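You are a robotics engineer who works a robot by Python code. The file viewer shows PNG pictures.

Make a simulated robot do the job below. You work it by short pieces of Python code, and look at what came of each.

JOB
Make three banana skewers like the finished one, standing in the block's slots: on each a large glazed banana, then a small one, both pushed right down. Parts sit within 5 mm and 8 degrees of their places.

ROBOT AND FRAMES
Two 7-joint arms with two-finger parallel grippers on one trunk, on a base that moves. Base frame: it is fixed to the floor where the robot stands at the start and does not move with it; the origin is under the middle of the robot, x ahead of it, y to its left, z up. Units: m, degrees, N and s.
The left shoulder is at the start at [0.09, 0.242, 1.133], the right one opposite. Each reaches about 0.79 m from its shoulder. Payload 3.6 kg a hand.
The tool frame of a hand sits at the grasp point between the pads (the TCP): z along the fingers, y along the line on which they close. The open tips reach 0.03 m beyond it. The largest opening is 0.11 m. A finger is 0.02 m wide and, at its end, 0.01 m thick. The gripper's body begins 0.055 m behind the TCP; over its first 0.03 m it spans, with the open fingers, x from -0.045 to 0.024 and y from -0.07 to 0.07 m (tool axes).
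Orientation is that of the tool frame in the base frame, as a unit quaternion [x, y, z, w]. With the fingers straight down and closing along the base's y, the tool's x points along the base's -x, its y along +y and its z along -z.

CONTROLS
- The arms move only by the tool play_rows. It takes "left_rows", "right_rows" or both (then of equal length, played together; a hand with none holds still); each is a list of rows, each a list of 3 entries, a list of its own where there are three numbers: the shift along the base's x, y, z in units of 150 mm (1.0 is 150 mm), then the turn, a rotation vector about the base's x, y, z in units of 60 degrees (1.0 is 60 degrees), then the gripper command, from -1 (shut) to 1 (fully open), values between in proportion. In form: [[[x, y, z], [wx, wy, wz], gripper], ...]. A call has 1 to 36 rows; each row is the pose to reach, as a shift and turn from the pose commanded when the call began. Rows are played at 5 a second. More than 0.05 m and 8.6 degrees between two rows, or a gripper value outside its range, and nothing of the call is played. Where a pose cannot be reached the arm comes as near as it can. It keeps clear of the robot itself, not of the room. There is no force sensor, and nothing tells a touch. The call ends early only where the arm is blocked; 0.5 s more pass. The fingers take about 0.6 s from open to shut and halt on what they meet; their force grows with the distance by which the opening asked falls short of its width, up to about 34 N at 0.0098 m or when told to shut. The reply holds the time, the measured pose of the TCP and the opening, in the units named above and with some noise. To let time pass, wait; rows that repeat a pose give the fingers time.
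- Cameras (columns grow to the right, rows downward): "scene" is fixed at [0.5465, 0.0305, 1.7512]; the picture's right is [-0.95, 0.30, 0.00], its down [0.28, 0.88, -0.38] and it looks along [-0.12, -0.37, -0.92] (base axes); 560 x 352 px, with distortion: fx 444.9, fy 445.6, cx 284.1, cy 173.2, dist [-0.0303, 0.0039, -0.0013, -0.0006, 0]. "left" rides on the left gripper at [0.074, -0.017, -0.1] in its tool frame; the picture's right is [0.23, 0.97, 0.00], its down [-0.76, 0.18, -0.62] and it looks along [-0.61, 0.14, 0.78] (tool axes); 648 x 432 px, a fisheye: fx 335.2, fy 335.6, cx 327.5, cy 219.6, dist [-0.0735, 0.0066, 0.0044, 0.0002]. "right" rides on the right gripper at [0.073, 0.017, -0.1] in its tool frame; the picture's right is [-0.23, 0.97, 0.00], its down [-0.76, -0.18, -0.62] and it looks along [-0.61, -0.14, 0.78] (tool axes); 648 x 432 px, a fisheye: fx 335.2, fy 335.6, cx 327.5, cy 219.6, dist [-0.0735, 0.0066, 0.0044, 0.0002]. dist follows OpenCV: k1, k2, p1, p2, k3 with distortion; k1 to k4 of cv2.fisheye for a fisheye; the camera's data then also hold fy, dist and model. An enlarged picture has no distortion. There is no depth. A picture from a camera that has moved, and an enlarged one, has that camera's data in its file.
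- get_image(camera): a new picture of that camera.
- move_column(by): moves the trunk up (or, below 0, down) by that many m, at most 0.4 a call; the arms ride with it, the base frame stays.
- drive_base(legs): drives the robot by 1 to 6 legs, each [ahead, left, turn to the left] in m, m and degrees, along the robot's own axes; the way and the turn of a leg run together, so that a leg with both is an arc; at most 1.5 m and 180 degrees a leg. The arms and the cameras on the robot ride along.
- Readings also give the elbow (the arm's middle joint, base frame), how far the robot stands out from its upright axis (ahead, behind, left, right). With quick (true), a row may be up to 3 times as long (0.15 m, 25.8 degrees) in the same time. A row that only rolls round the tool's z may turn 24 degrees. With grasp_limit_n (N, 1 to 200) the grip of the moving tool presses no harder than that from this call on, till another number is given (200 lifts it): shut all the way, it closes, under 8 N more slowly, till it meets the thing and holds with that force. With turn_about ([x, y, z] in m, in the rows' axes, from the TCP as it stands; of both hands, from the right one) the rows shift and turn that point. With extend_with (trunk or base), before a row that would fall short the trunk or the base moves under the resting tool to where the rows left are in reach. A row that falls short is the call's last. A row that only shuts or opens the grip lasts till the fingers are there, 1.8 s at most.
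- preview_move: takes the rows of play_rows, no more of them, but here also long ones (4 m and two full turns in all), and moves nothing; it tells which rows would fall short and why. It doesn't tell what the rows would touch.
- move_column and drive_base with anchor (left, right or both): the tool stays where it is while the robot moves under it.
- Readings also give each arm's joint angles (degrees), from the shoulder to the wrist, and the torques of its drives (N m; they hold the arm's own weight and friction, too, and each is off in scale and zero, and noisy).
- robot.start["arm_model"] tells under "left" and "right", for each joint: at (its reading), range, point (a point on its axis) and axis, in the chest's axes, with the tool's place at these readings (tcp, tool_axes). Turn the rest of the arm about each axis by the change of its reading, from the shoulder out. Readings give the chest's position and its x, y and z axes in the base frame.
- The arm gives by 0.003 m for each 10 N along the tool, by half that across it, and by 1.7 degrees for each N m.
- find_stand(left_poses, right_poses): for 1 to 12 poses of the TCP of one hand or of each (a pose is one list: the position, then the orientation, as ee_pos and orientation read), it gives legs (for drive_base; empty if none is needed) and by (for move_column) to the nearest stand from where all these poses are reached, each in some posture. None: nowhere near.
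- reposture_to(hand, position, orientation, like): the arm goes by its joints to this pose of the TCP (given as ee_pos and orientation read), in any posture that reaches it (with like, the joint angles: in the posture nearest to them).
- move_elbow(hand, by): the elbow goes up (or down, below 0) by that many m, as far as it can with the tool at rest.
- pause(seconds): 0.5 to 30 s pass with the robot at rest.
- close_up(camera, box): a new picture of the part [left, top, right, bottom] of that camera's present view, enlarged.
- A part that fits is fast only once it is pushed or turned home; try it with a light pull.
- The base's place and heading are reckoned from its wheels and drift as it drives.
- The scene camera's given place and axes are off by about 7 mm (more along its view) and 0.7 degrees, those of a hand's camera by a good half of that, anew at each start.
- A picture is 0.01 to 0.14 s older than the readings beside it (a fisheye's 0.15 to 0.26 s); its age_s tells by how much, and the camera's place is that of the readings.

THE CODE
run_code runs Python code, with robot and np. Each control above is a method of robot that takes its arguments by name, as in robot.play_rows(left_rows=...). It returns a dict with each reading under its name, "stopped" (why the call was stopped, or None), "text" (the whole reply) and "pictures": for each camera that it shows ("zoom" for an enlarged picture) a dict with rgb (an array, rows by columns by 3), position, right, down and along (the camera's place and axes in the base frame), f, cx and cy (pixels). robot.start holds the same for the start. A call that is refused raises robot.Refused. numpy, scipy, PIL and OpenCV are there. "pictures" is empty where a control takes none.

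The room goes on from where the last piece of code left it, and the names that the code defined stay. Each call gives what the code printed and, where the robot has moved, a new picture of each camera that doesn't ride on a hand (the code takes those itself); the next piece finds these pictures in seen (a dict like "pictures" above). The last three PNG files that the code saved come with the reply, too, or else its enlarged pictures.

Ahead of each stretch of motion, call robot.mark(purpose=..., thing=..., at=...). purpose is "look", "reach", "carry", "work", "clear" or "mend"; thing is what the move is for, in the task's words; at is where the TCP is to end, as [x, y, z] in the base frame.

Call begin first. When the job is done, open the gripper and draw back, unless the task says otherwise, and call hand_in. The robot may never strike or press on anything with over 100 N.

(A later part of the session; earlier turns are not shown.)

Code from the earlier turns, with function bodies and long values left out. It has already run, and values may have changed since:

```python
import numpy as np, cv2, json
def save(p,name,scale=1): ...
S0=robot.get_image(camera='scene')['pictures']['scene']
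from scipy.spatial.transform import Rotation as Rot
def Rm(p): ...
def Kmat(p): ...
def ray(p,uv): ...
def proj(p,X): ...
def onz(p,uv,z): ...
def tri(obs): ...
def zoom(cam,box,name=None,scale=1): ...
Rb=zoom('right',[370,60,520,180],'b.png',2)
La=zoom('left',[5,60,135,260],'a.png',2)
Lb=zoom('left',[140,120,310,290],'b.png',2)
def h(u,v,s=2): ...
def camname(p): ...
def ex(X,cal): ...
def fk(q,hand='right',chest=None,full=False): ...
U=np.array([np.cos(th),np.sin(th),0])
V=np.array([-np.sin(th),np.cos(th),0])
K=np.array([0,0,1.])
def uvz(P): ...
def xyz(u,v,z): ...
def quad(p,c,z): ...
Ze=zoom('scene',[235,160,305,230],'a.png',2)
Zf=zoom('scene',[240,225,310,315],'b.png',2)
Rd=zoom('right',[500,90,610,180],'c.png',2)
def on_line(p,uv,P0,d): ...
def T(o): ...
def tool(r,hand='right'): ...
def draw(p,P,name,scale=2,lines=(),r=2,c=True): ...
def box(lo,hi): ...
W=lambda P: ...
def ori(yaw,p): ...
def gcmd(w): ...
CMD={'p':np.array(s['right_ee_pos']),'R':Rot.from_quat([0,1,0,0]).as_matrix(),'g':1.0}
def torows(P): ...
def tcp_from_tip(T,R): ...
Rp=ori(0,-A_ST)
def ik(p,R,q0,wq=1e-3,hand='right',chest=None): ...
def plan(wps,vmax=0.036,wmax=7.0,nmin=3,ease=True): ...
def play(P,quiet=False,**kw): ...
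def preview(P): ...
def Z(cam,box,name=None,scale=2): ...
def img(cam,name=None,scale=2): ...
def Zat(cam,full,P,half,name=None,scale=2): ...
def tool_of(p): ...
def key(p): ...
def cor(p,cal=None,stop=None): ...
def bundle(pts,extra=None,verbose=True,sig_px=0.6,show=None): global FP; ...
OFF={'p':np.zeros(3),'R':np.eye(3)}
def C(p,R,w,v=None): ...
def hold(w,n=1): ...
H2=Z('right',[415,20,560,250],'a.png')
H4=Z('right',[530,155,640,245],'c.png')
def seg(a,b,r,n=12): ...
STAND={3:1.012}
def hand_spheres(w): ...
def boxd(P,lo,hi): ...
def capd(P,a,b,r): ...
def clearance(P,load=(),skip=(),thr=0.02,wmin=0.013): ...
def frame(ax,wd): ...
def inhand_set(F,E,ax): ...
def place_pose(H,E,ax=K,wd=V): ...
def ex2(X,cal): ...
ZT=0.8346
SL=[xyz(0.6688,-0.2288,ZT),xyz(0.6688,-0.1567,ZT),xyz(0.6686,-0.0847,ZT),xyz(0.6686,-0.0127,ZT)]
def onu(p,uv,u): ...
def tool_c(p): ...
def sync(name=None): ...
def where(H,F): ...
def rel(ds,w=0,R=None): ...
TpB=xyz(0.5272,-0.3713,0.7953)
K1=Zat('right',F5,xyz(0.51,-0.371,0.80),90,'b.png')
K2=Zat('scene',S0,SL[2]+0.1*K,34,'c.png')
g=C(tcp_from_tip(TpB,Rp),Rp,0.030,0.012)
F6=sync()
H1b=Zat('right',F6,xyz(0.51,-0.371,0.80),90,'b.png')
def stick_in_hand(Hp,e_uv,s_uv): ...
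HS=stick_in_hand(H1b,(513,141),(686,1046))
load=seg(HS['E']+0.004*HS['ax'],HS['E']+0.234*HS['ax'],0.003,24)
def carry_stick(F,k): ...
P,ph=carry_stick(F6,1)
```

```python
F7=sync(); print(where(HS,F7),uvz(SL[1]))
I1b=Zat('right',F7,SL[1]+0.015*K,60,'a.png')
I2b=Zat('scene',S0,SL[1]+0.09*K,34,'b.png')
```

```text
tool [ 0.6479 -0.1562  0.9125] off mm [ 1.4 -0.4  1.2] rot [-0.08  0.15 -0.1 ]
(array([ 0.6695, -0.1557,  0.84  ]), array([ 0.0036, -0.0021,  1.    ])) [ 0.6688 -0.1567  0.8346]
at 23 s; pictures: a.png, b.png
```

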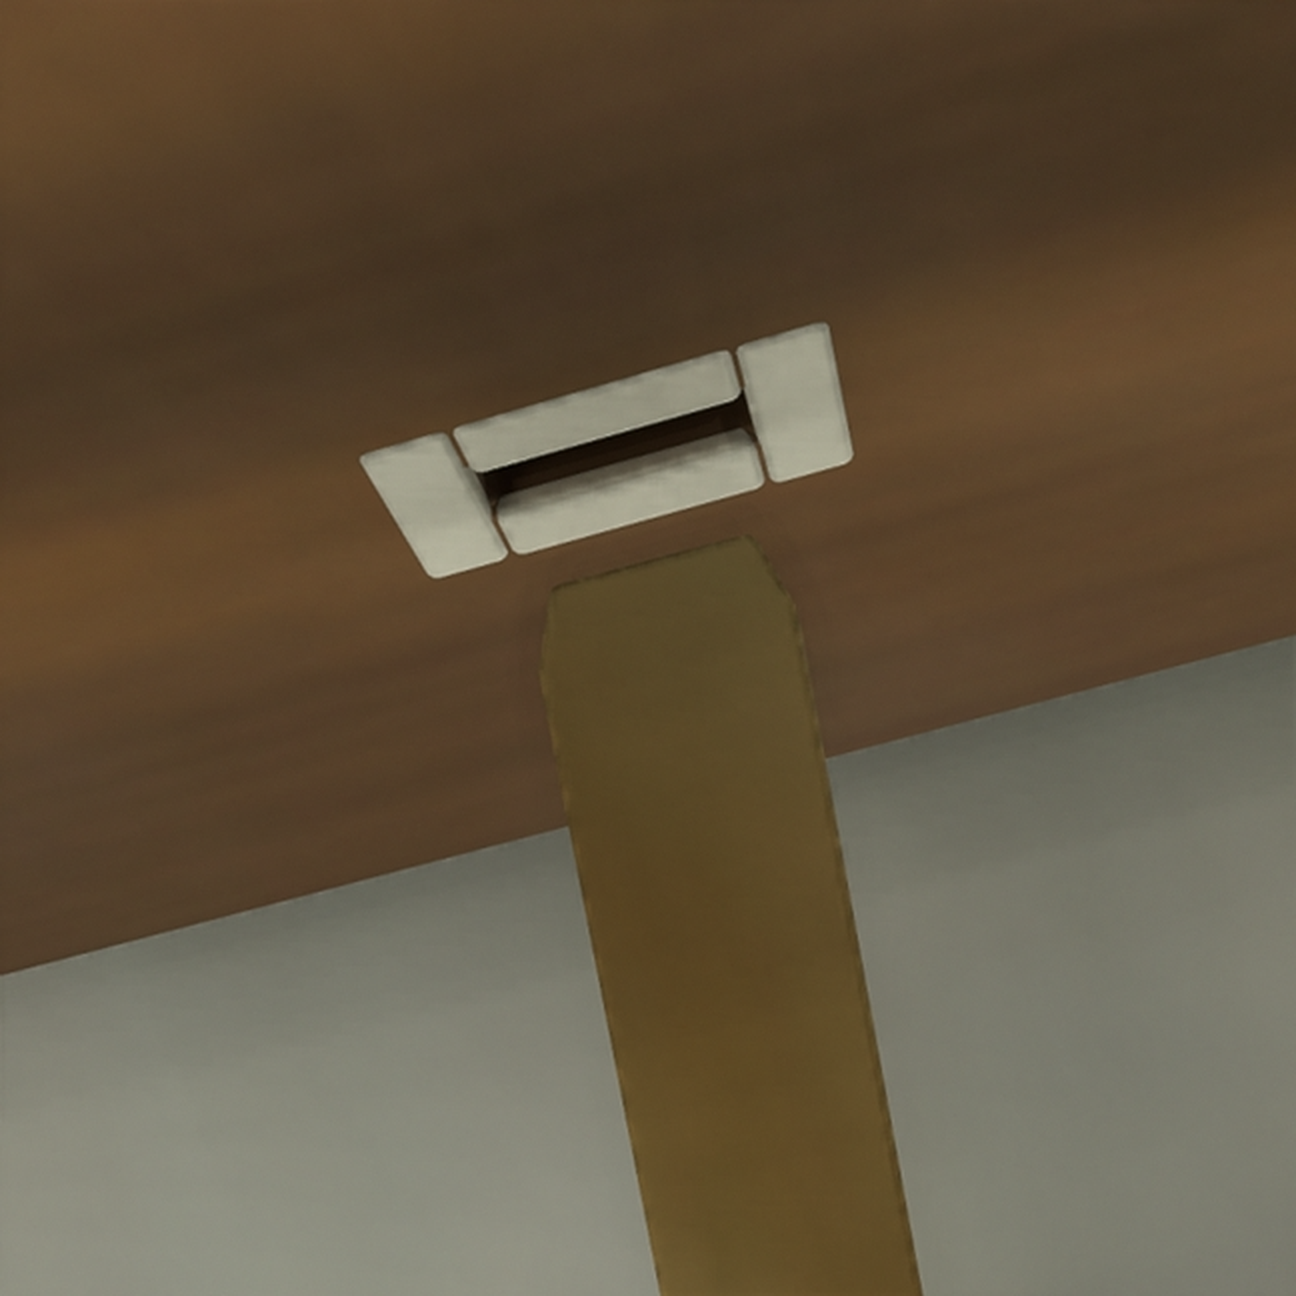

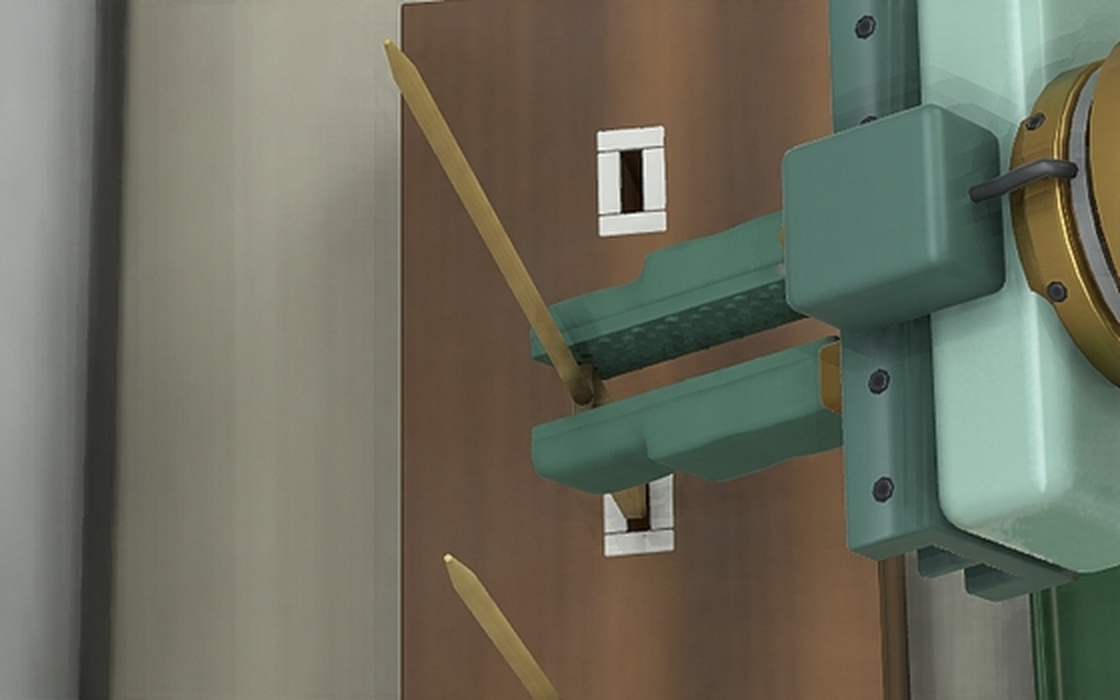

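```python
I5b=Zat('scene',S0,SL[1]+0.005*K,14,'a.png')
def slot_check(Ip,corners,e_uv,k):
    c=quad(Ip,corners,ZT); print('slot seen',c.mean(0),'true',uvz(SL[k]),'len',c[1,1]-c[0,1],c[2,1]-c[3,1])
    e,_=where(HS,Ip); print('end',e,'seen',uvz(onu(Ip,h(*e_uv),e[0]-0.0008)),'offset mm',(e-c.mean(0))*1000)
slot_check(I1b,[(358,457),(829,321),(855,461),(432,580)],(651,562),1)
print('scene: end corner',uvz(onz(cor(I2b),h(635,518),0.840)),'shoulder',uvz(onz(cor(I2b),h(582,393),0.9005)),'tip',uvz(onz(cor(I2b),h(387,43),1.075)))
```

```text
slot seen [ 0.6689 -0.1565  0.8346] true [ 0.6688 -0.1567  0.8346] len 0.02469368278611736 0.024612880716410268
end [ 0.6695 -0.1557  0.84  ] seen [ 0.6687 -0.1558  0.8401] offset mm [0.6496 0.8557 5.422 ]
scene: end corner [ 0.6687 -0.1504  0.84  ] shoulder [ 0.6691 -0.1571  0.9005] tip [ 0.6701 -0.1565  1.075 ]
at 23 s; pictures: a.png
```

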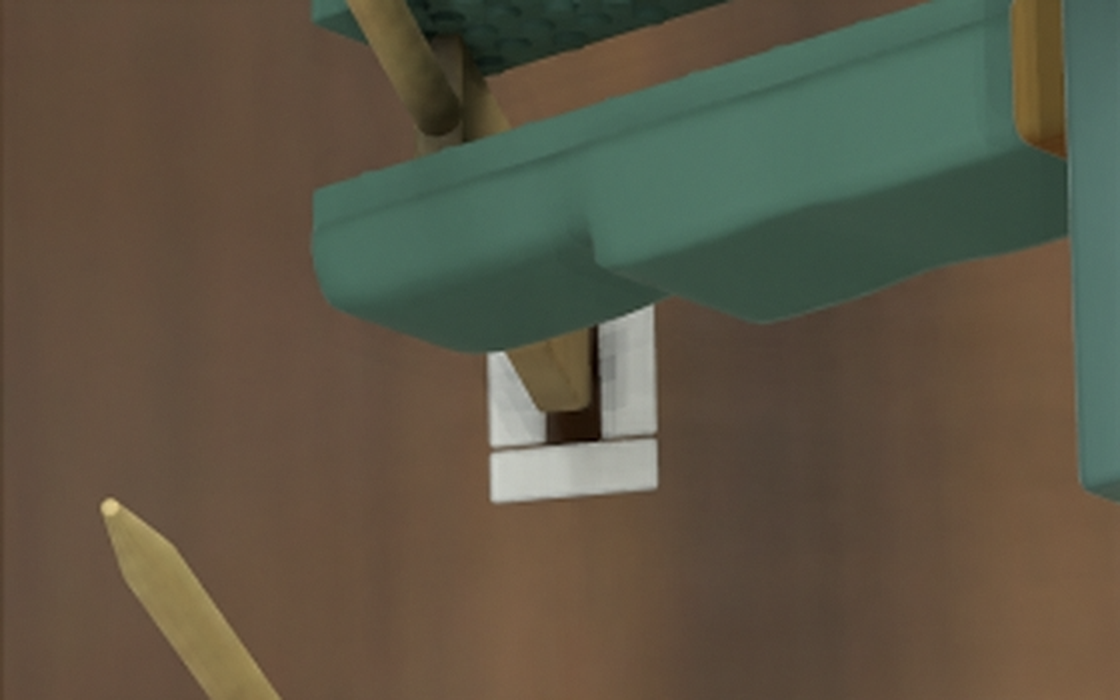

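```python
r=play(rel([(0,-0.1,-2.5),(0,-0.2,-5),(0,-0.3,-7.5),(0,-0.3,-10)]))
F7=sync(); print(where(HS,F7),uvz(SL[1]))
I1b=Zat('right',F7,SL[1]+0.015*K,60,'a.png',1)
```

```text
rows 4 stopped None t 23.9 uvz [ 0.6481 -0.1559  0.9029] err mm [1.6 0.3 1.6] rot err [ 0.    0.2  -0.04] w 0.0129
  q [52.9, 52.1, -55.8, 115.1, 31.0, -85.2, 97.7] tau [15.38, 3.06, 5.55, 2.54, -1.02, -0.22, 0.04] elbow [0.2428, -0.4721, 0.9857] chest [0.0712, 0.0005, 1.1357]
tool [ 0.6464 -0.1564  0.9006] off mm [-0.1 -0.3 -0.6] rot [-0.21 -0.04 -0.  ]
(array([ 0.6683, -0.156 ,  0.8282]), array([0.0002, 0.0001, 1.    ])) [ 0.6688 -0.1567  0.8346]
at 24 s; pictures: scene, a.png
```

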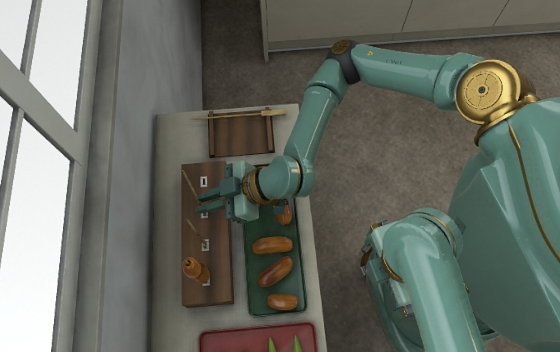

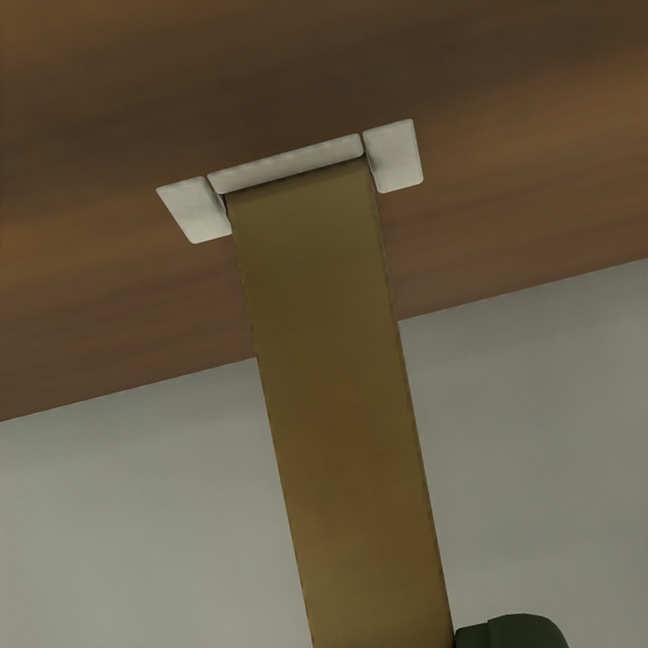

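```python
P=plan([(CMD['p']-0.0353*K,CMD['R'],-1.0,0.009)]); r=play(P)
F8=sync(); print(where(HS,F8))
J1b=Zat('right',F8,SL[1]+0.015*K,70,'a.png',1)
assert (tool(r)[0]-CMD['p'])[2]<0.0035 and not r['stopped']
STAND[1]=None
tp,tR=tool_c(F8)
robot.mark(purpose='clear',thing='skewer stick',at=(tp+xyz(-0.04,0,0.02)).tolist())
r=play(hold(0.032,1))
OFF['p']=xyz(0.0012,-0.0015,0.0003); OFF['R']=np.eye(3)
TpA=xyz(0.5272,-0.4112,0.7953)
wps=[C(tp+xyz(-0.035,-0.002,0.018),tR,0.032,0.02),C(xyz(0.575,-0.29,0.915),ori(0,16),0.032),C(tcp_from_tip(TpA,Rp)-0.05*Rp[:,2]+0.01*V,ori(0,-27),0.030),C(tcp_from_tip(TpA,Rp)-0.02*Rp[:,2],Rp,0.030,0.02)]
P=plan(wps); clearance(P); preview(P)
robot.mark(purpose='reach',thing='skewer stick',at=tcp_from_tip(TpA,Rp).tolist())
r=play(P)
F9=sync()
K1c=Zat('right',F9,xyz(0.51,-0.411,0.80),90,'b.png')
K2c=Zat('scene',S0,SL[1]+0.08*K+0.03*V,40,'c.png')
```

```text
rows 6 stopped None t 25.4 uvz [ 0.6485 -0.1551  0.8669] err mm [2.  1.  0.9] rot err [ 0.    0.2  -0.04] w 0.0129
  q [50.8, 51.1, -58.7, 111.4, 24.8, -80.5, 99.3] tau [16.19, 3.29, 5.19, 2.4, -1.0, 0.01, 0.03] elbow [0.2365, -0.4676, 0.9788] chest [0.0707, 0.0004, 1.1363]
tool [ 0.6477 -0.1565  0.8676] off mm [ 1.2 -0.3  1.7] rot [-0.1   0.03 -0.11]
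(array([ 0.6695, -0.156 ,  0.7952]), array([ 0.0014, -0.0017,  1.    ]))
rows 1 stopped None t 26.1 uvz [ 0.6486 -0.155   0.8665] err mm [2.1 1.1 0.5] rot err [ 0.    0.2  -0.04] w 0.0317
  q [50.8, 51.1, -58.7, 111.4, 24.8, -80.5, 99.3] tau [15.38, 3.4, 5.3, 2.52, -1.04, -0.14, 0.04] elbow [0.2387, -0.4703, 0.9762] chest [0.071, 0.0005, 1.1362]
clear: 20 {('finger', 'block'): (0.011, 0), ('cam', 'L1'): (0.017, 0), ('finger', 'stick2'): (0.0106, 0)}
preview: 20 every row is in reach
rows 20 stopped None t 30.5 uvz [ 0.5516 -0.4073  0.8398] err mm [0.6 2.4 1.5] rot err [ 0.11  0.1  -0.18] w 0.0303
  q [71.6, 58.3, -64.2, 57.1, 140.2, -145.2, 67.6] tau [17.35, 4.79, 4.51, 0.72, 0.12, -0.21, -0.06] elbow [0.2579, -0.4909, 1.0513] chest [0.071, 0.0004, 1.1362]
tool [ 0.55   -0.4102  0.84  ] off mm [-1.  -0.5  1.7] rot [ 0.06 -0.08  0.02]
at 31 s; pictures: scene, a.png, b.png, c.png
```

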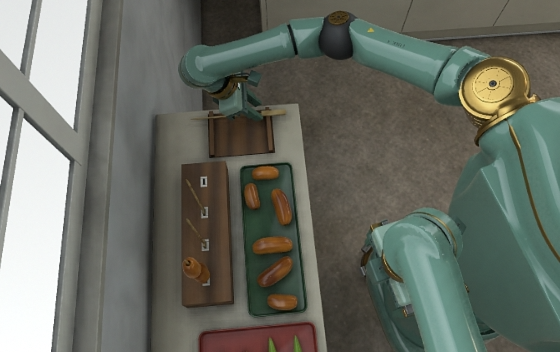

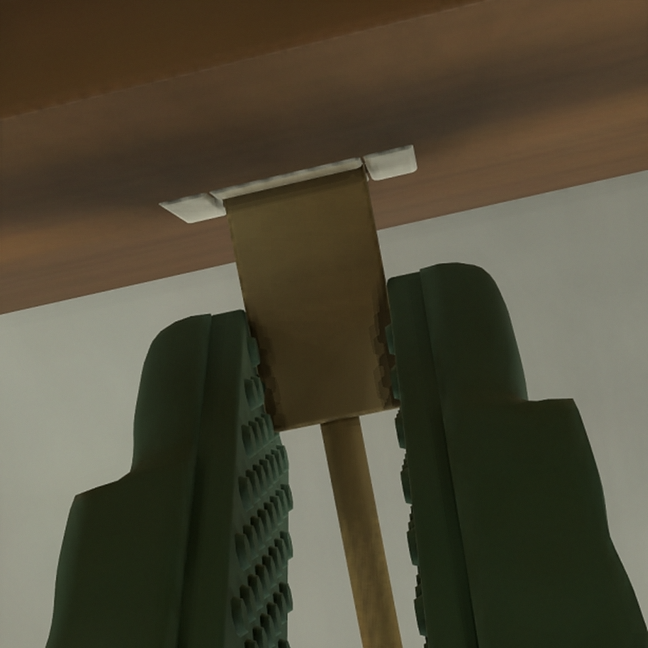

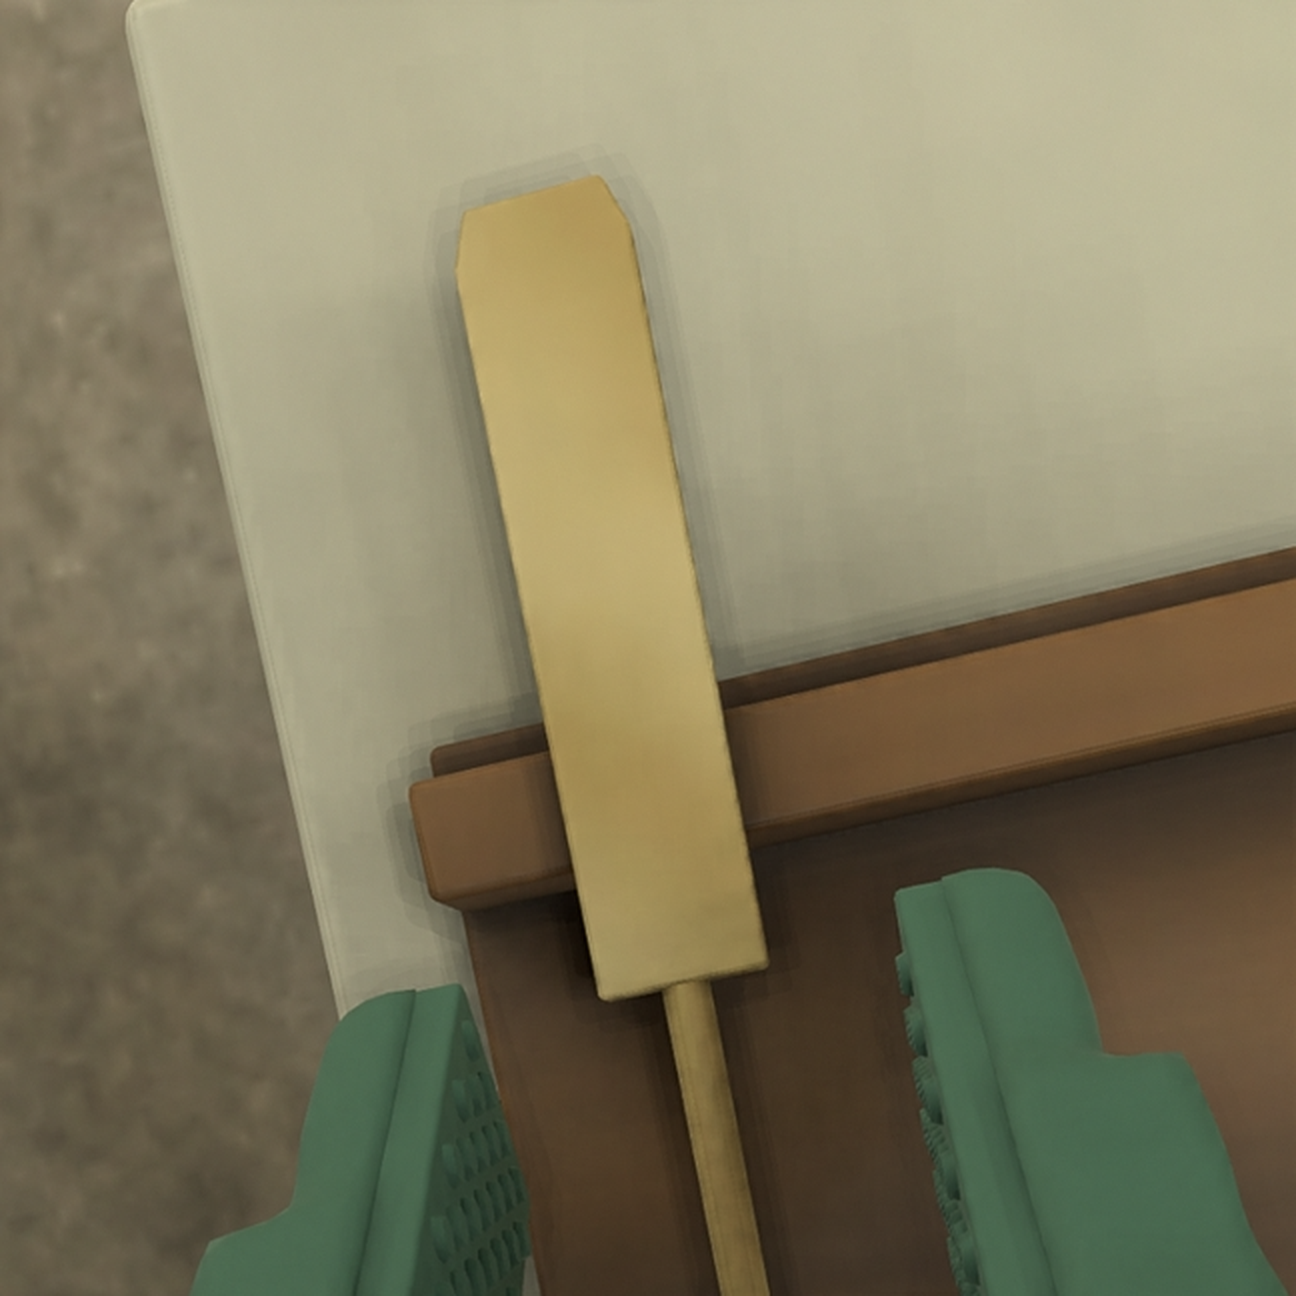

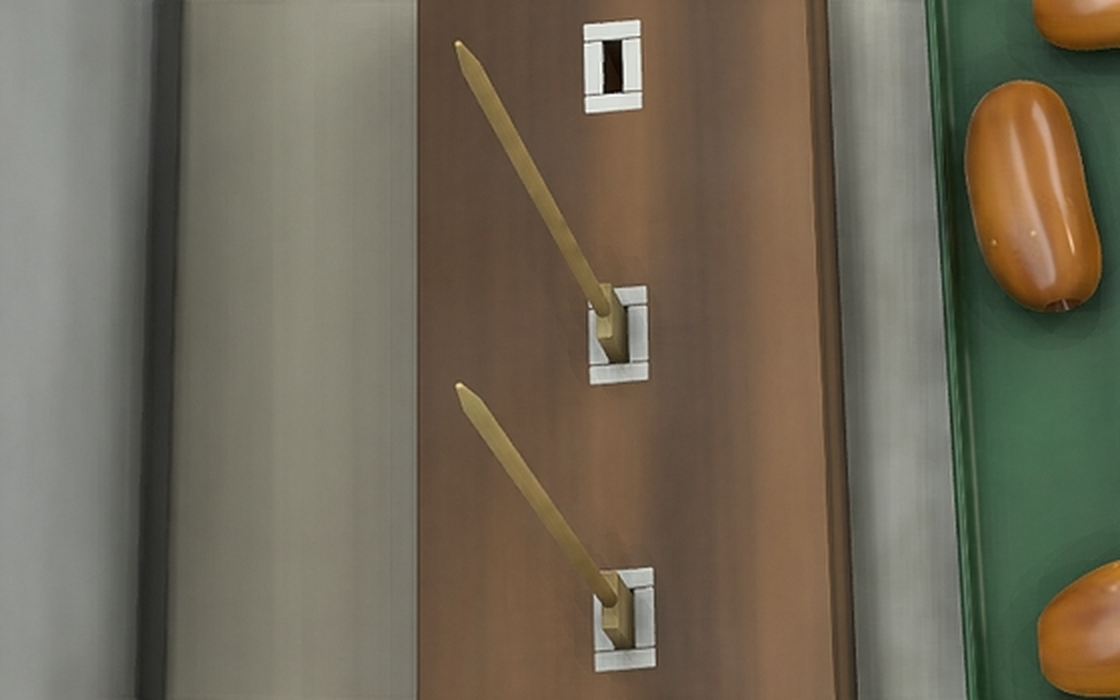

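```python
a=quad(K1c,[(531,193)],0.8006); b=quad(K1c,[(682,976)],0.8018); print(a,b,np.linalg.norm((a-b)[:2]))
print('tips',uvz(onz(cor(K2c),[h(459,43),h(459,384)],1.030)))
sync()
OFF['p']=np.array(xyz(OFF['p']@U-(b[0]-0.5297),OFF['p']@V-(b[1]+0.4112),0.0008)); OFF['R']=np.eye(3); print(uvz(OFF['p']))
g=C(tcp_from_tip(TpA,Rp),Rp,0.030,0.012)
P=plan([g]); P+=[(g[0],g[1],-1.0)]
r=play(P)
```

```text
[ 0.4678 -0.4118  0.8006] [ 0.5286 -0.4115  0.8018] 0.06077043981947232
tips [[ 0.6689 -0.1554  1.03  ]
 [ 0.6691 -0.0835  1.03  ]]
tool [ 0.55   -0.4102  0.84  ] off mm [-1.  -0.5  1.7] rot [ 0.06 -0.08  0.02]
[ 0.0001 -0.0002  0.0008]
rows 5 stopped None t 32.1 uvz [ 0.5427 -0.4105  0.8216] err mm [0.6 0.4 1.1] rot err [ 0.11  0.1  -0.18] w 0.0125
  q [68.2, 58.6, -62.5, 57.7, 136.5, -141.4, 64.4] tau [17.05, 5.04, 4.2, 0.64, 0.16, -0.26, -0.04] elbow [0.2522, -0.494, 1.0463] chest [0.071, 0.0004, 1.1362]
at 32 s; pictures: scene
```

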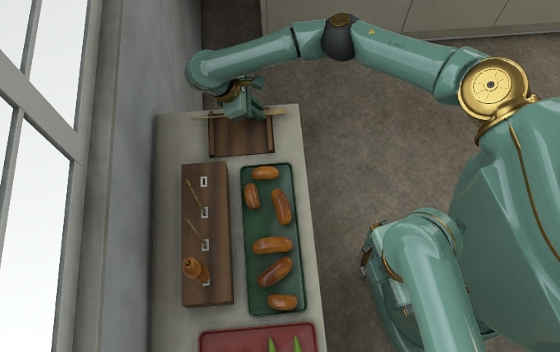

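```python
F10=sync()
H1c=Zat('right',F10,xyz(0.51,-0.411,0.80),90,'b.png')
```

```text
tool [ 0.5437 -0.4128  0.8213] off mm [ 1.6 -1.9  0.8] rot [-0.03  0.05 -0.08]
at 32 s; pictures: b.png
```

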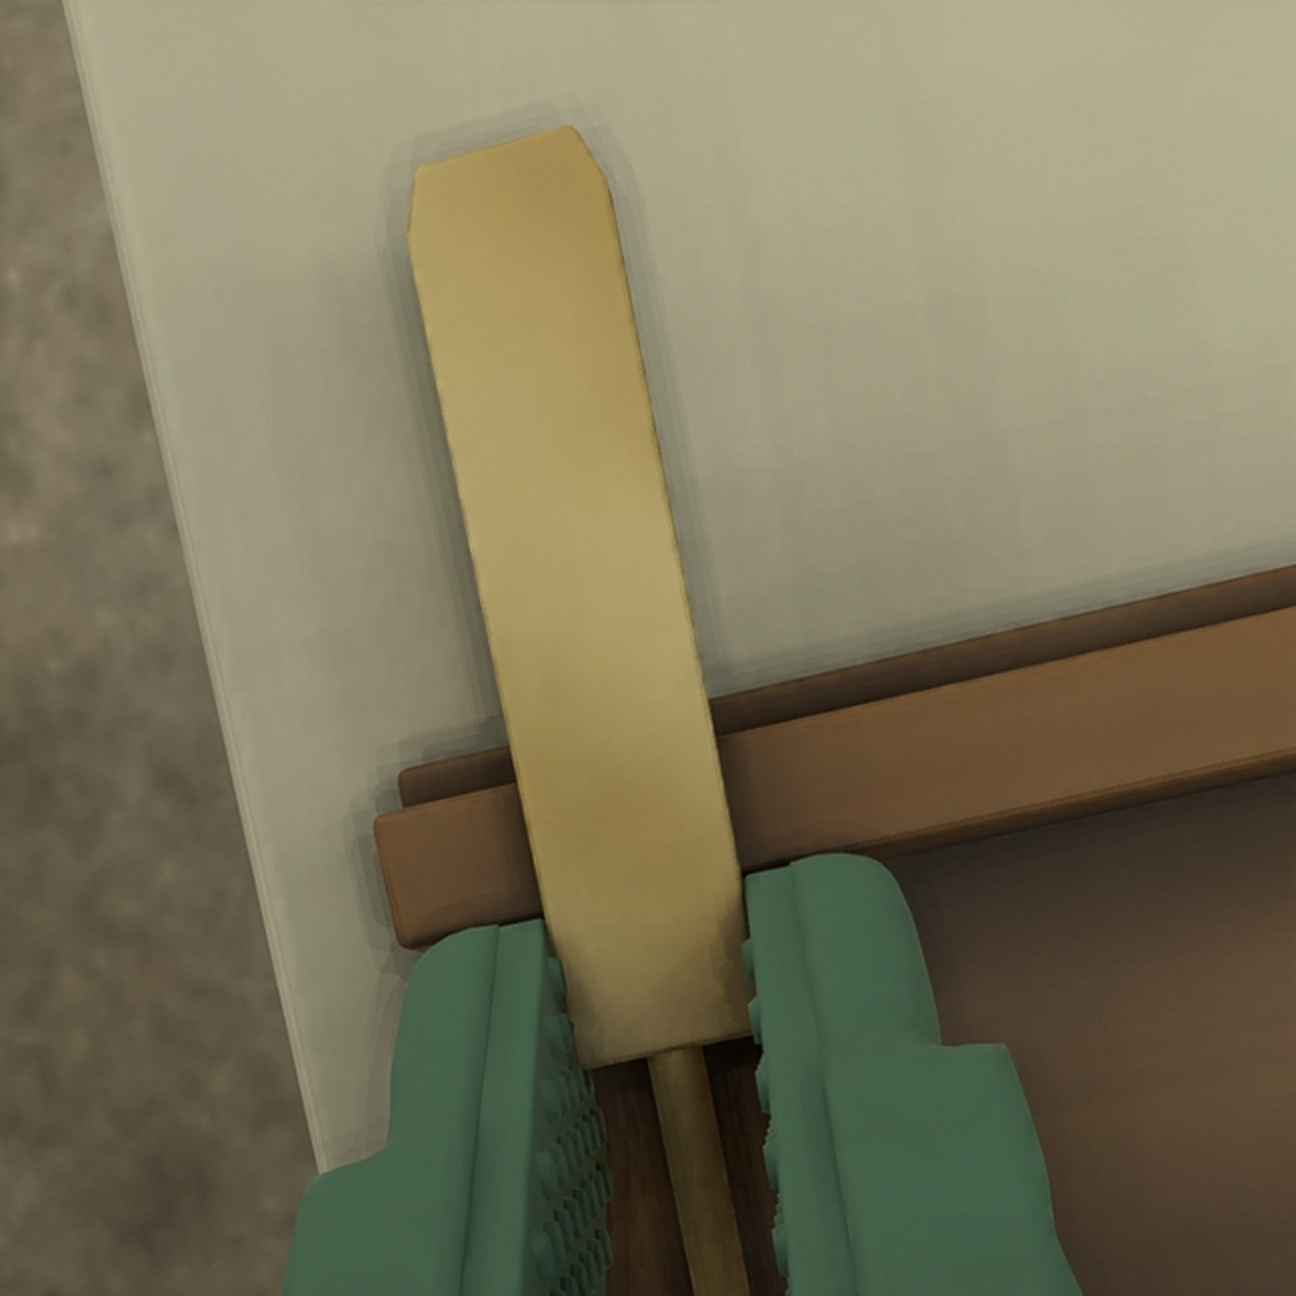

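```python
HS=stick_in_hand(H1c,(494,145),(673,1044)); print(HS)
load=seg(HS['E']+0.004*HS['ax'],HS['E']+0.234*HS['ax'],0.003,24)
SLk=SL[0].copy(); SL[0]=SL[0]-0.0005*V
P,ph=carry_stick(F10,0); SL[0]=SLk; clearance(P,load); preview(P)
robot.mark(purpose='carry',thing='skewer stick',at=(ph-0.045*K).tolist())
r=play(P)
```

```text
len 0.061427003576190596 [ 0.4698 -0.4131  0.8006] [ 0.5312 -0.4124  0.8018]
{'E': array([ 0.0532, -0.0003,  0.0556]), 'ax': array([-0.8656,  0.0115, -0.5007])}
clear: 17 {('finger', 'table'): (0.0165, 0), ('load', 'rail'): (0.0034, 0), ('finger', 'rail'): (0.006, 0), ('load', 'block'): (0.006, 16)}
preview: 17 every row is in reach
rows 17 stopped None t 35.9 uvz [ 0.6478 -0.2283  0.915 ] err mm [0.9 0.2 2.2] rot err [-0.08  0.26  0.03] w 0.0125
  q [47.0, 63.9, -48.6, 117.0, 32.9, -73.7, 92.2] tau [13.6, 5.11, 5.8, 1.73, -0.91, -0.1, -0.05] elbow [0.1983, -0.5113, 1.0188] chest [0.071, 0.0005, 1.1362]
at 36 s; pictures: scene
```

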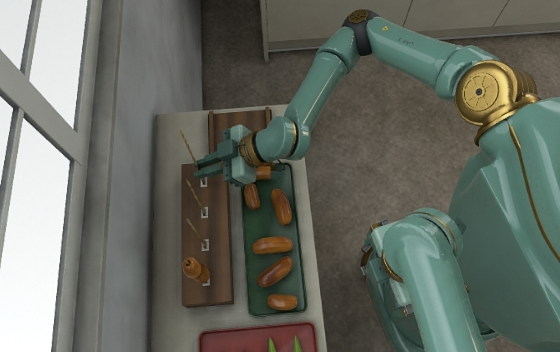

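```python
F11=sync(); print(where(HS,F11),uvz(SL[0]))
I1c=Zat('right',F11,SL[0]+0.015*K,60,'a.png')
I5c=Zat('scene',S0,SL[0]+0.005*K,14,'b.png')
```

```text
tool [ 0.6476 -0.2289  0.9137] off mm [ 0.7 -0.4  0.9] rot [-0.29  0.25 -0.25]
(array([ 0.6687, -0.2286,  0.8397]), array([0.0051, 0.0015, 1.    ])) [ 0.6688 -0.2288  0.8346]
at 36 s; pictures: a.png, b.png
```

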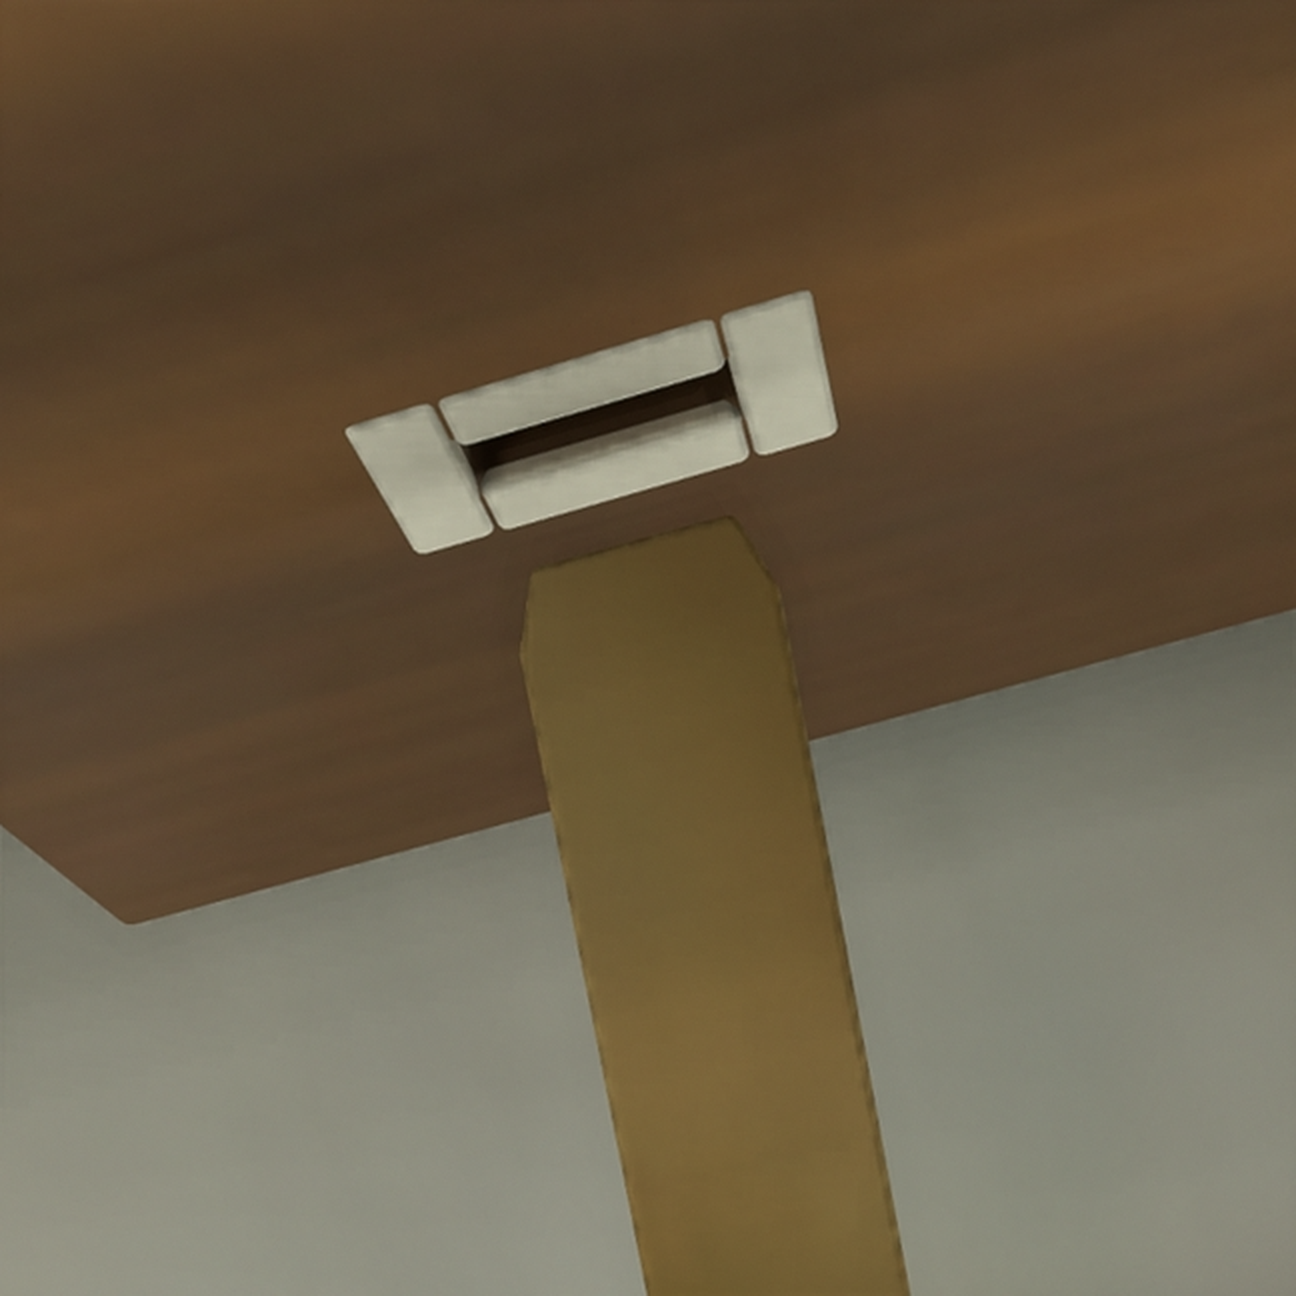

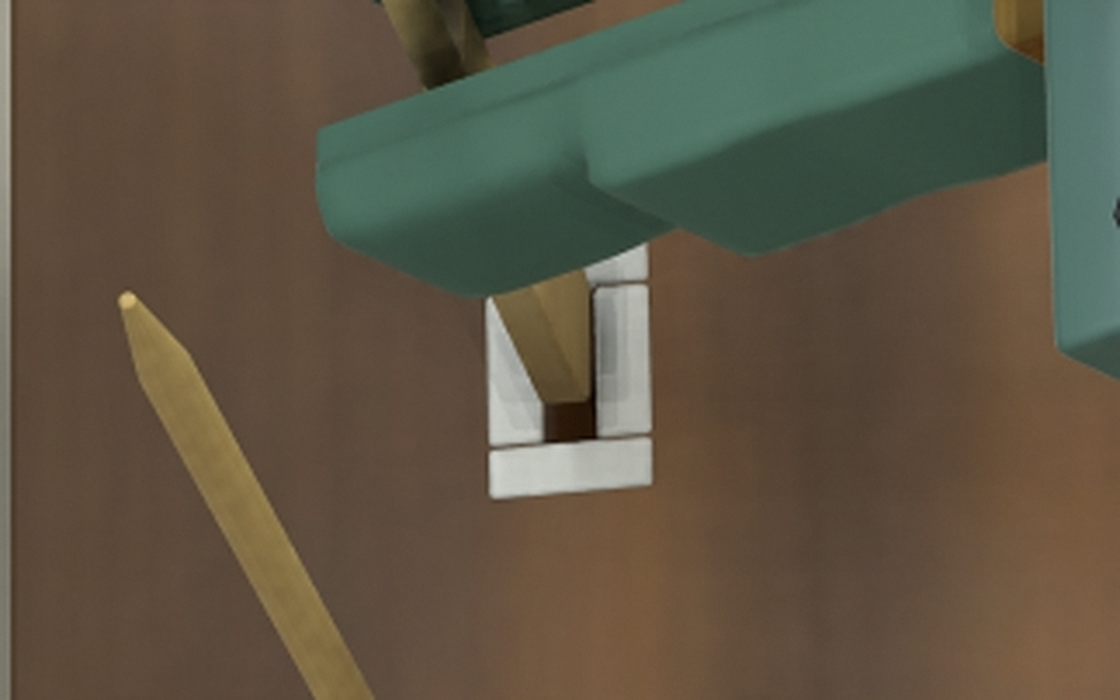

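```python
slot_check(I1c,[(343,429),(811,289),(838,433),(418,556)],(632,544),0)
e3=uvz(onz(cor(I5c),h(565,402),ZT+0.0056)); e2=uvz(onz(cor(I5b),h(564.5,411),ZT+0.0054))
c3=uvz(onz(cor(I5c),h(571,491),ZT)); c2=uvz(onz(cor(I5b),h(574.5,496),ZT))
print((e3-c3)*1000,(e2-c2)*1000)
du=float(np.clip(-(e3-c3)[0]*1000,-0.8,0.8)); print(du)
r=play(rel([(du*0.7,-0.2,-2.0),(du,-0.4,-4.5),(du,-0.4,-7.5),(du,-0.4,-10)]))
F12=sync(); print(where(HS,F12),uvz(SL[0]))
I1c2=Zat('right',F12,SL[0]+0.015*K,60,'a.png',1)
```

```text
slot seen [ 0.6668 -0.2287  0.8346] true [ 0.6688 -0.2288  0.8346] len 0.024175558861568303 0.02406655377184788
end [ 0.6687 -0.2286  0.8397] seen [ 0.6679 -0.2284  0.8398] offset mm [1.957  0.127  5.1101]
[-0.5002 -6.3019  5.6   ] [-0.1326 -5.9548  5.4   ]
0.500226096352252
rows 4 stopped None t 37.0 uvz [ 0.6479 -0.2288  0.9044] err mm [0.5 0.1 1.6] rot err [-0.18  0.25 -0.02] w 0.0125
  q [46.0, 63.5, -48.9, 116.0, 31.0, -72.3, 92.5] tau [13.69, 5.41, 5.67, 1.96, -0.85, -0.12, -0.02] elbow [0.1944, -0.5102, 1.015] chest [0.071, 0.0005, 1.1362]
tool [ 0.6477 -0.2306  0.903 ] off mm [ 0.3 -1.7  0.2] rot [-0.19  0.25 -0.18]
(array([ 0.6688, -0.2302,  0.829 ]), array([ 0.0052, -0.0001,  1.    ])) [ 0.6688 -0.2288  0.8346]
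at 37 s; pictures: scene, a.png
```

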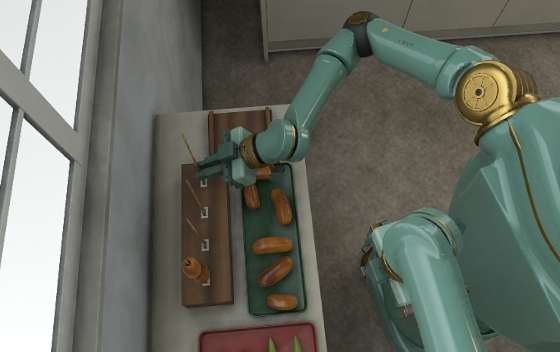

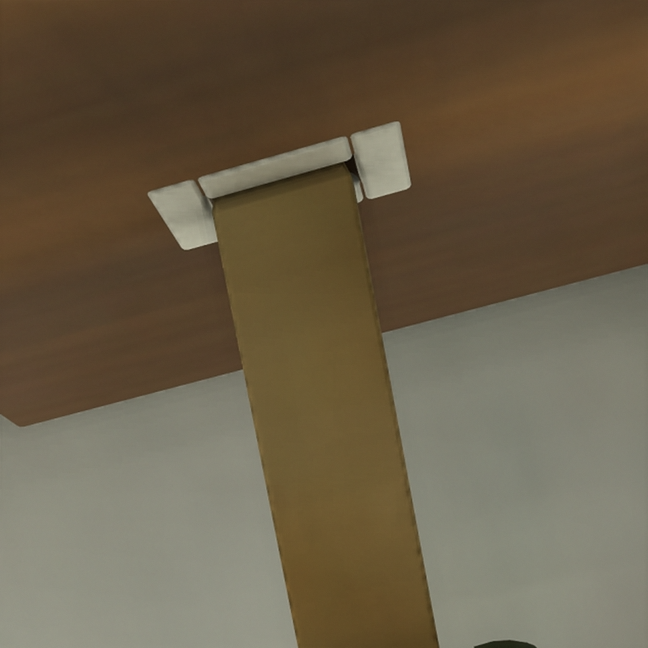

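```python
P=plan([(CMD['p']-0.0356*K+0.0005*V,CMD['R'],-1.0,0.009)]); r=play(P)
F13=sync(); print(where(HS,F13))
J1c=Zat('right',F13,SL[0]+0.015*K,70,'a.png',1)
assert (tool(r)[0]-CMD['p'])[2]<0.0035 and not r['stopped']
STAND[0]=None
tp,tR=tool_c(F13)
robot.mark(purpose='clear',thing='skewer stick',at=(tp+xyz(-0.04,0,0.02)).tolist())
r=play(hold(0.036,1))
print('L1 +v hole',T([(Ze,h(720,647)),(Lb,h(123,148))]))
print('S2 +v hole',T([(Ze,h(413,491)),(La,h(768,1072))]))
print('L3 near hole',T([(Rd,h(475,607)),(Lb,h(593,308))]))
print('S3 near hole',T([(Rd,h(912,576)),(Lb,h(1075,467))]))
print('S1 near hole',T([(Rb,h(307,639)),(La,h(611,935))]))
print('L2 near hole',T([(Rd,h(335,582)),(Zf,h(693,157))]))
for n,p,c,zb in (('S1',Ze,[(380,143),(647,128)],.7965),('S2',Ze,[(362,238),(413,491)],.7955),('L1',Ze,[(622,292),(720,647)],.798),('L2',Zf,[(386,181),(693,157)],.7975),('L3',Zf,[(432,456),(680,257)],.7975),('S3',Zf,[(502,590),(733,598)],.796)):
    q=quad(p,c,zb); print(n,q.ravel(),np.linalg.norm(q[0]-q[1]),np.degrees(np.arctan2(*(q[0]-q[1])[[1,0]])))
for z in (0.786,0.789,0.792,0.795):
    print(z,'near rim outer: H2',quad(H2,[(800,173)],z)[0],'Rb',quad(Rb,[(700,412)],z)[0],'scene',quad(Ze,[(815,350)],z)[0],'| far rim H4',quad(H4,[(900,875)],z)[0],'scene',quad(Ze,[(272,400)],z)[0],'| -v rim H2',quad(H2,[(255,800)],z)[1],'scene',quad(Ze,[(600,30)],z)[1])
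```

```text
rows 6 stopped None t 38.5 uvz [ 0.6486 -0.2274  0.8679] err mm [1.2 1.  0.7] rot err [-0.11  0.1  -0.13] w 0.0125
  q [42.1, 61.4, -49.9, 112.7, 23.6, -68.4, 94.1] tau [10.61, 5.12, 4.07, 2.17, 0.08, -0.09, 0.02] elbow [0.1946, -0.5097, 0.9993] chest [0.071, 0.0005, 1.1362]
tool [ 0.6481 -0.2296  0.8673] off mm [ 0.7 -1.2  0.1] rot [-0.23 -0.05 -0.19]
(array([ 0.6696, -0.2292,  0.7934]), array([0.    , 0.0005, 1.    ]))
rows 1 stopped None t 39.0 uvz [ 0.6468 -0.2282  0.8661] err mm [-0.6  0.2 -1.1] rot err [-0.11  0.1  -0.13] w 0.0357
  q [41.9, 61.3, -49.9, 112.7, 23.2, -68.2, 94.3] tau [14.32, 5.86, 5.65, 2.32, -0.75, -0.19, -0.11] elbow [0.1909, -0.5025, 0.9962] chest [0.0709, 0.0005, 1.1362]
L1 +v hole (array([ 0.4944, -0.1242,  0.7992]), array([0., 0.]))
S2 +v hole (array([ 0.5601, -0.1677,  0.7953]), array([0.1, 0.1]))
L3 near hole (array([ 0.49  , -0.0464,  0.7987]), array([0.2, 0.2]))
S3 near hole (array([0.4846, 0.0428, 0.797 ]), array([0.4, 0.4]))
S1 near hole (array([ 0.4997, -0.2498,  0.7978]), array([0., 0.]))
L2 near hole (array([ 0.485 , -0.0774,  0.7973]), array([0.1, 0.1]))
S1 [ 0.5624 -0.253   0.7965  0.5001 -0.2514  0.7965] 0.06232508266651028 -1.5053766786498615
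S2 [ 0.568  -0.23    0.7955  0.5601 -0.1677  0.7955] 0.06282807847735881 -82.77586268437013
L1 [ 0.5092 -0.2105  0.798   0.4943 -0.1246  0.798 ] 0.08720743389770215 -80.17971755748692
L2 [ 0.5717 -0.078   0.7975  0.485  -0.0773  0.7975] 0.08671486073359647 -0.4730856843865439
L3 [ 0.5638 -0.001   0.7975  0.4913 -0.0494  0.7975] 0.08715354961104588 33.72222851456916
S3 [0.5474 0.0358 0.796  0.4856 0.0433 0.796 ] 0.06221309169542667 -6.9407000857141385
0.786 near rim outer: H2 0.46442384770967515 Rb 0.4666115168233177 scene 0.4657562545042146 | far rim H4 0.5920057344688985 scene 0.591375623800026 | -v rim H2 -0.27878409238196733 scene -0.28204414037938974
0.789 near rim outer: H2 0.46568216160827647 Rb 0.4659627365093002 scene 0.4659376202734406 | far rim H4 0.5908631438012197 scene 0.591167723123837 | -v rim H2 -0.2795248892042631 scene -0.28069607617596487
0.792 near rim outer: H2 0.46694047550687773 Rb 0.4653139561952827 scene 0.4661189860426665 | far rim H4 0.589720553133541 scene 0.590959822447648 | -v rim H2 -0.28026568602655894 scene -0.27934801197254006
0.795 near rim outer: H2 0.46819878940547904 Rb 0.46466517588126527 scene 0.46630035181189244 | far rim H4 0.5885779624658624 scene 0.5907519217714592 | -v rim H2 -0.28100648284885477 scene -0.2779999477691152
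at 39 s; pictures: scene, a.png
```

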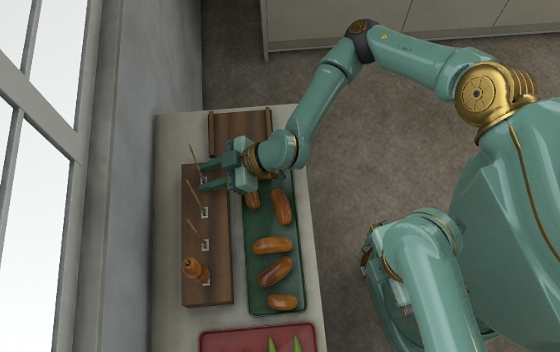

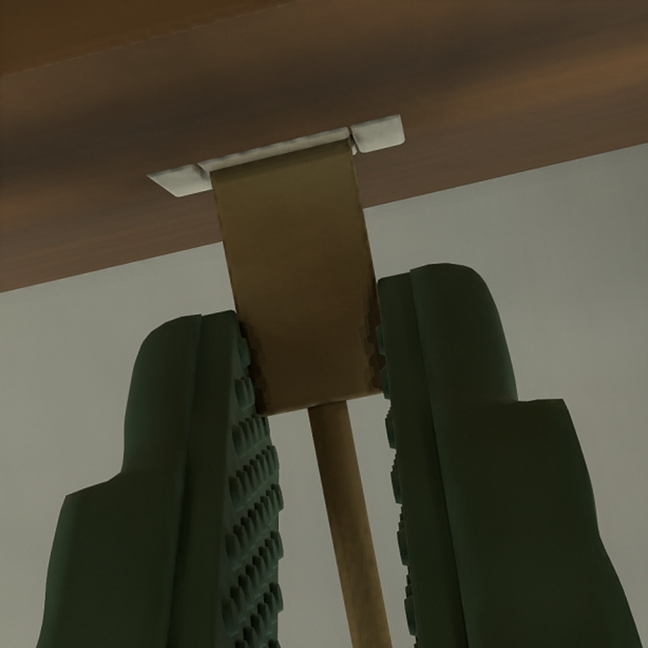

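```python
BAN={'S1':((0.4997,-0.2498,0.7975),(0.5624,-0.253,0.7965),0.016),'S2':((0.5688,-0.2281,0.7954),(0.5601,-0.1677,0.7953),0.016),'L1':((0.5107,-0.2084,0.7975),(0.4944,-0.1242,0.799),0.018),
     'L2':((0.485,-0.0774,0.7975),(0.5717,-0.078,0.7975),0.018),'L3':((0.490,-0.047,0.7985),(0.5638,-0.001,0.7975),0.018),'S3':((0.4846,0.0428,0.797),(0.5474,0.0358,0.796),0.016)}
OFF0=xyz(0.0007,-0.0012,0.0007)
def nominal(): OFF['p']=OFF0.copy(); OFF['R']=np.eye(3)
nominal()
tp,tR=CMD['p']+OFF0,CMD['R']
A_B=3
Rg=ori(32.5,-A_B); Tg=xyz(0.5262,-0.0228,0.787)
pre=tcp_from_tip(Tg,Rg)+0.04*K
wps=[C(tp+xyz(-0.035,0.002,0.018),tR,0.04,0.02),C(xyz(0.555,-0.12,0.905),ori(15,25),0.048),C(pre+xyz(0,-0.008,0.02),ori(30,0),0.048),C(pre,Rg,0.048,0.02)]
P=plan(wps); clearance(P); preview(P)
robot.mark(purpose='reach',thing='large glazed banana',at=tcp_from_tip(Tg,Rg).tolist())
r=play(P)
F14=sync('a.png')
M1=Zat('right',F14,xyz(0.527,-0.024,0.80),110,'b.png')
M2=Zat('scene',S0,SL[1]+0.11*K,56,'c.png')
```

```text
clear: 16 {('finger', 'block'): (0.0124, 0), ('finger', 'stick1'): (0.0132, 0)}
preview: 16 every row is in reach
rows 16 stopped None t 42.5 uvz [ 0.5284 -0.022   0.8556] err mm [ 1.6 -1.2 -0.7] rot err [0.17 0.35 0.24] w 0.0479
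  q [73.7, 28.2, -67.3, 94.1, 114.1, -127.8, 85.0] tau [19.97, -0.44, 5.59, 2.03, 0.04, 0.01, -0.12] elbow [0.3511, -0.367, 1.0098] chest [0.071, 0.0006, 1.1362]
tool [ 0.5286 -0.0231  0.8562] off mm [ 1.7 -2.4 -0.1] rot [0.04 0.14 0.23]
at 43 s; pictures: scene, a.png, b.png, c.png
```

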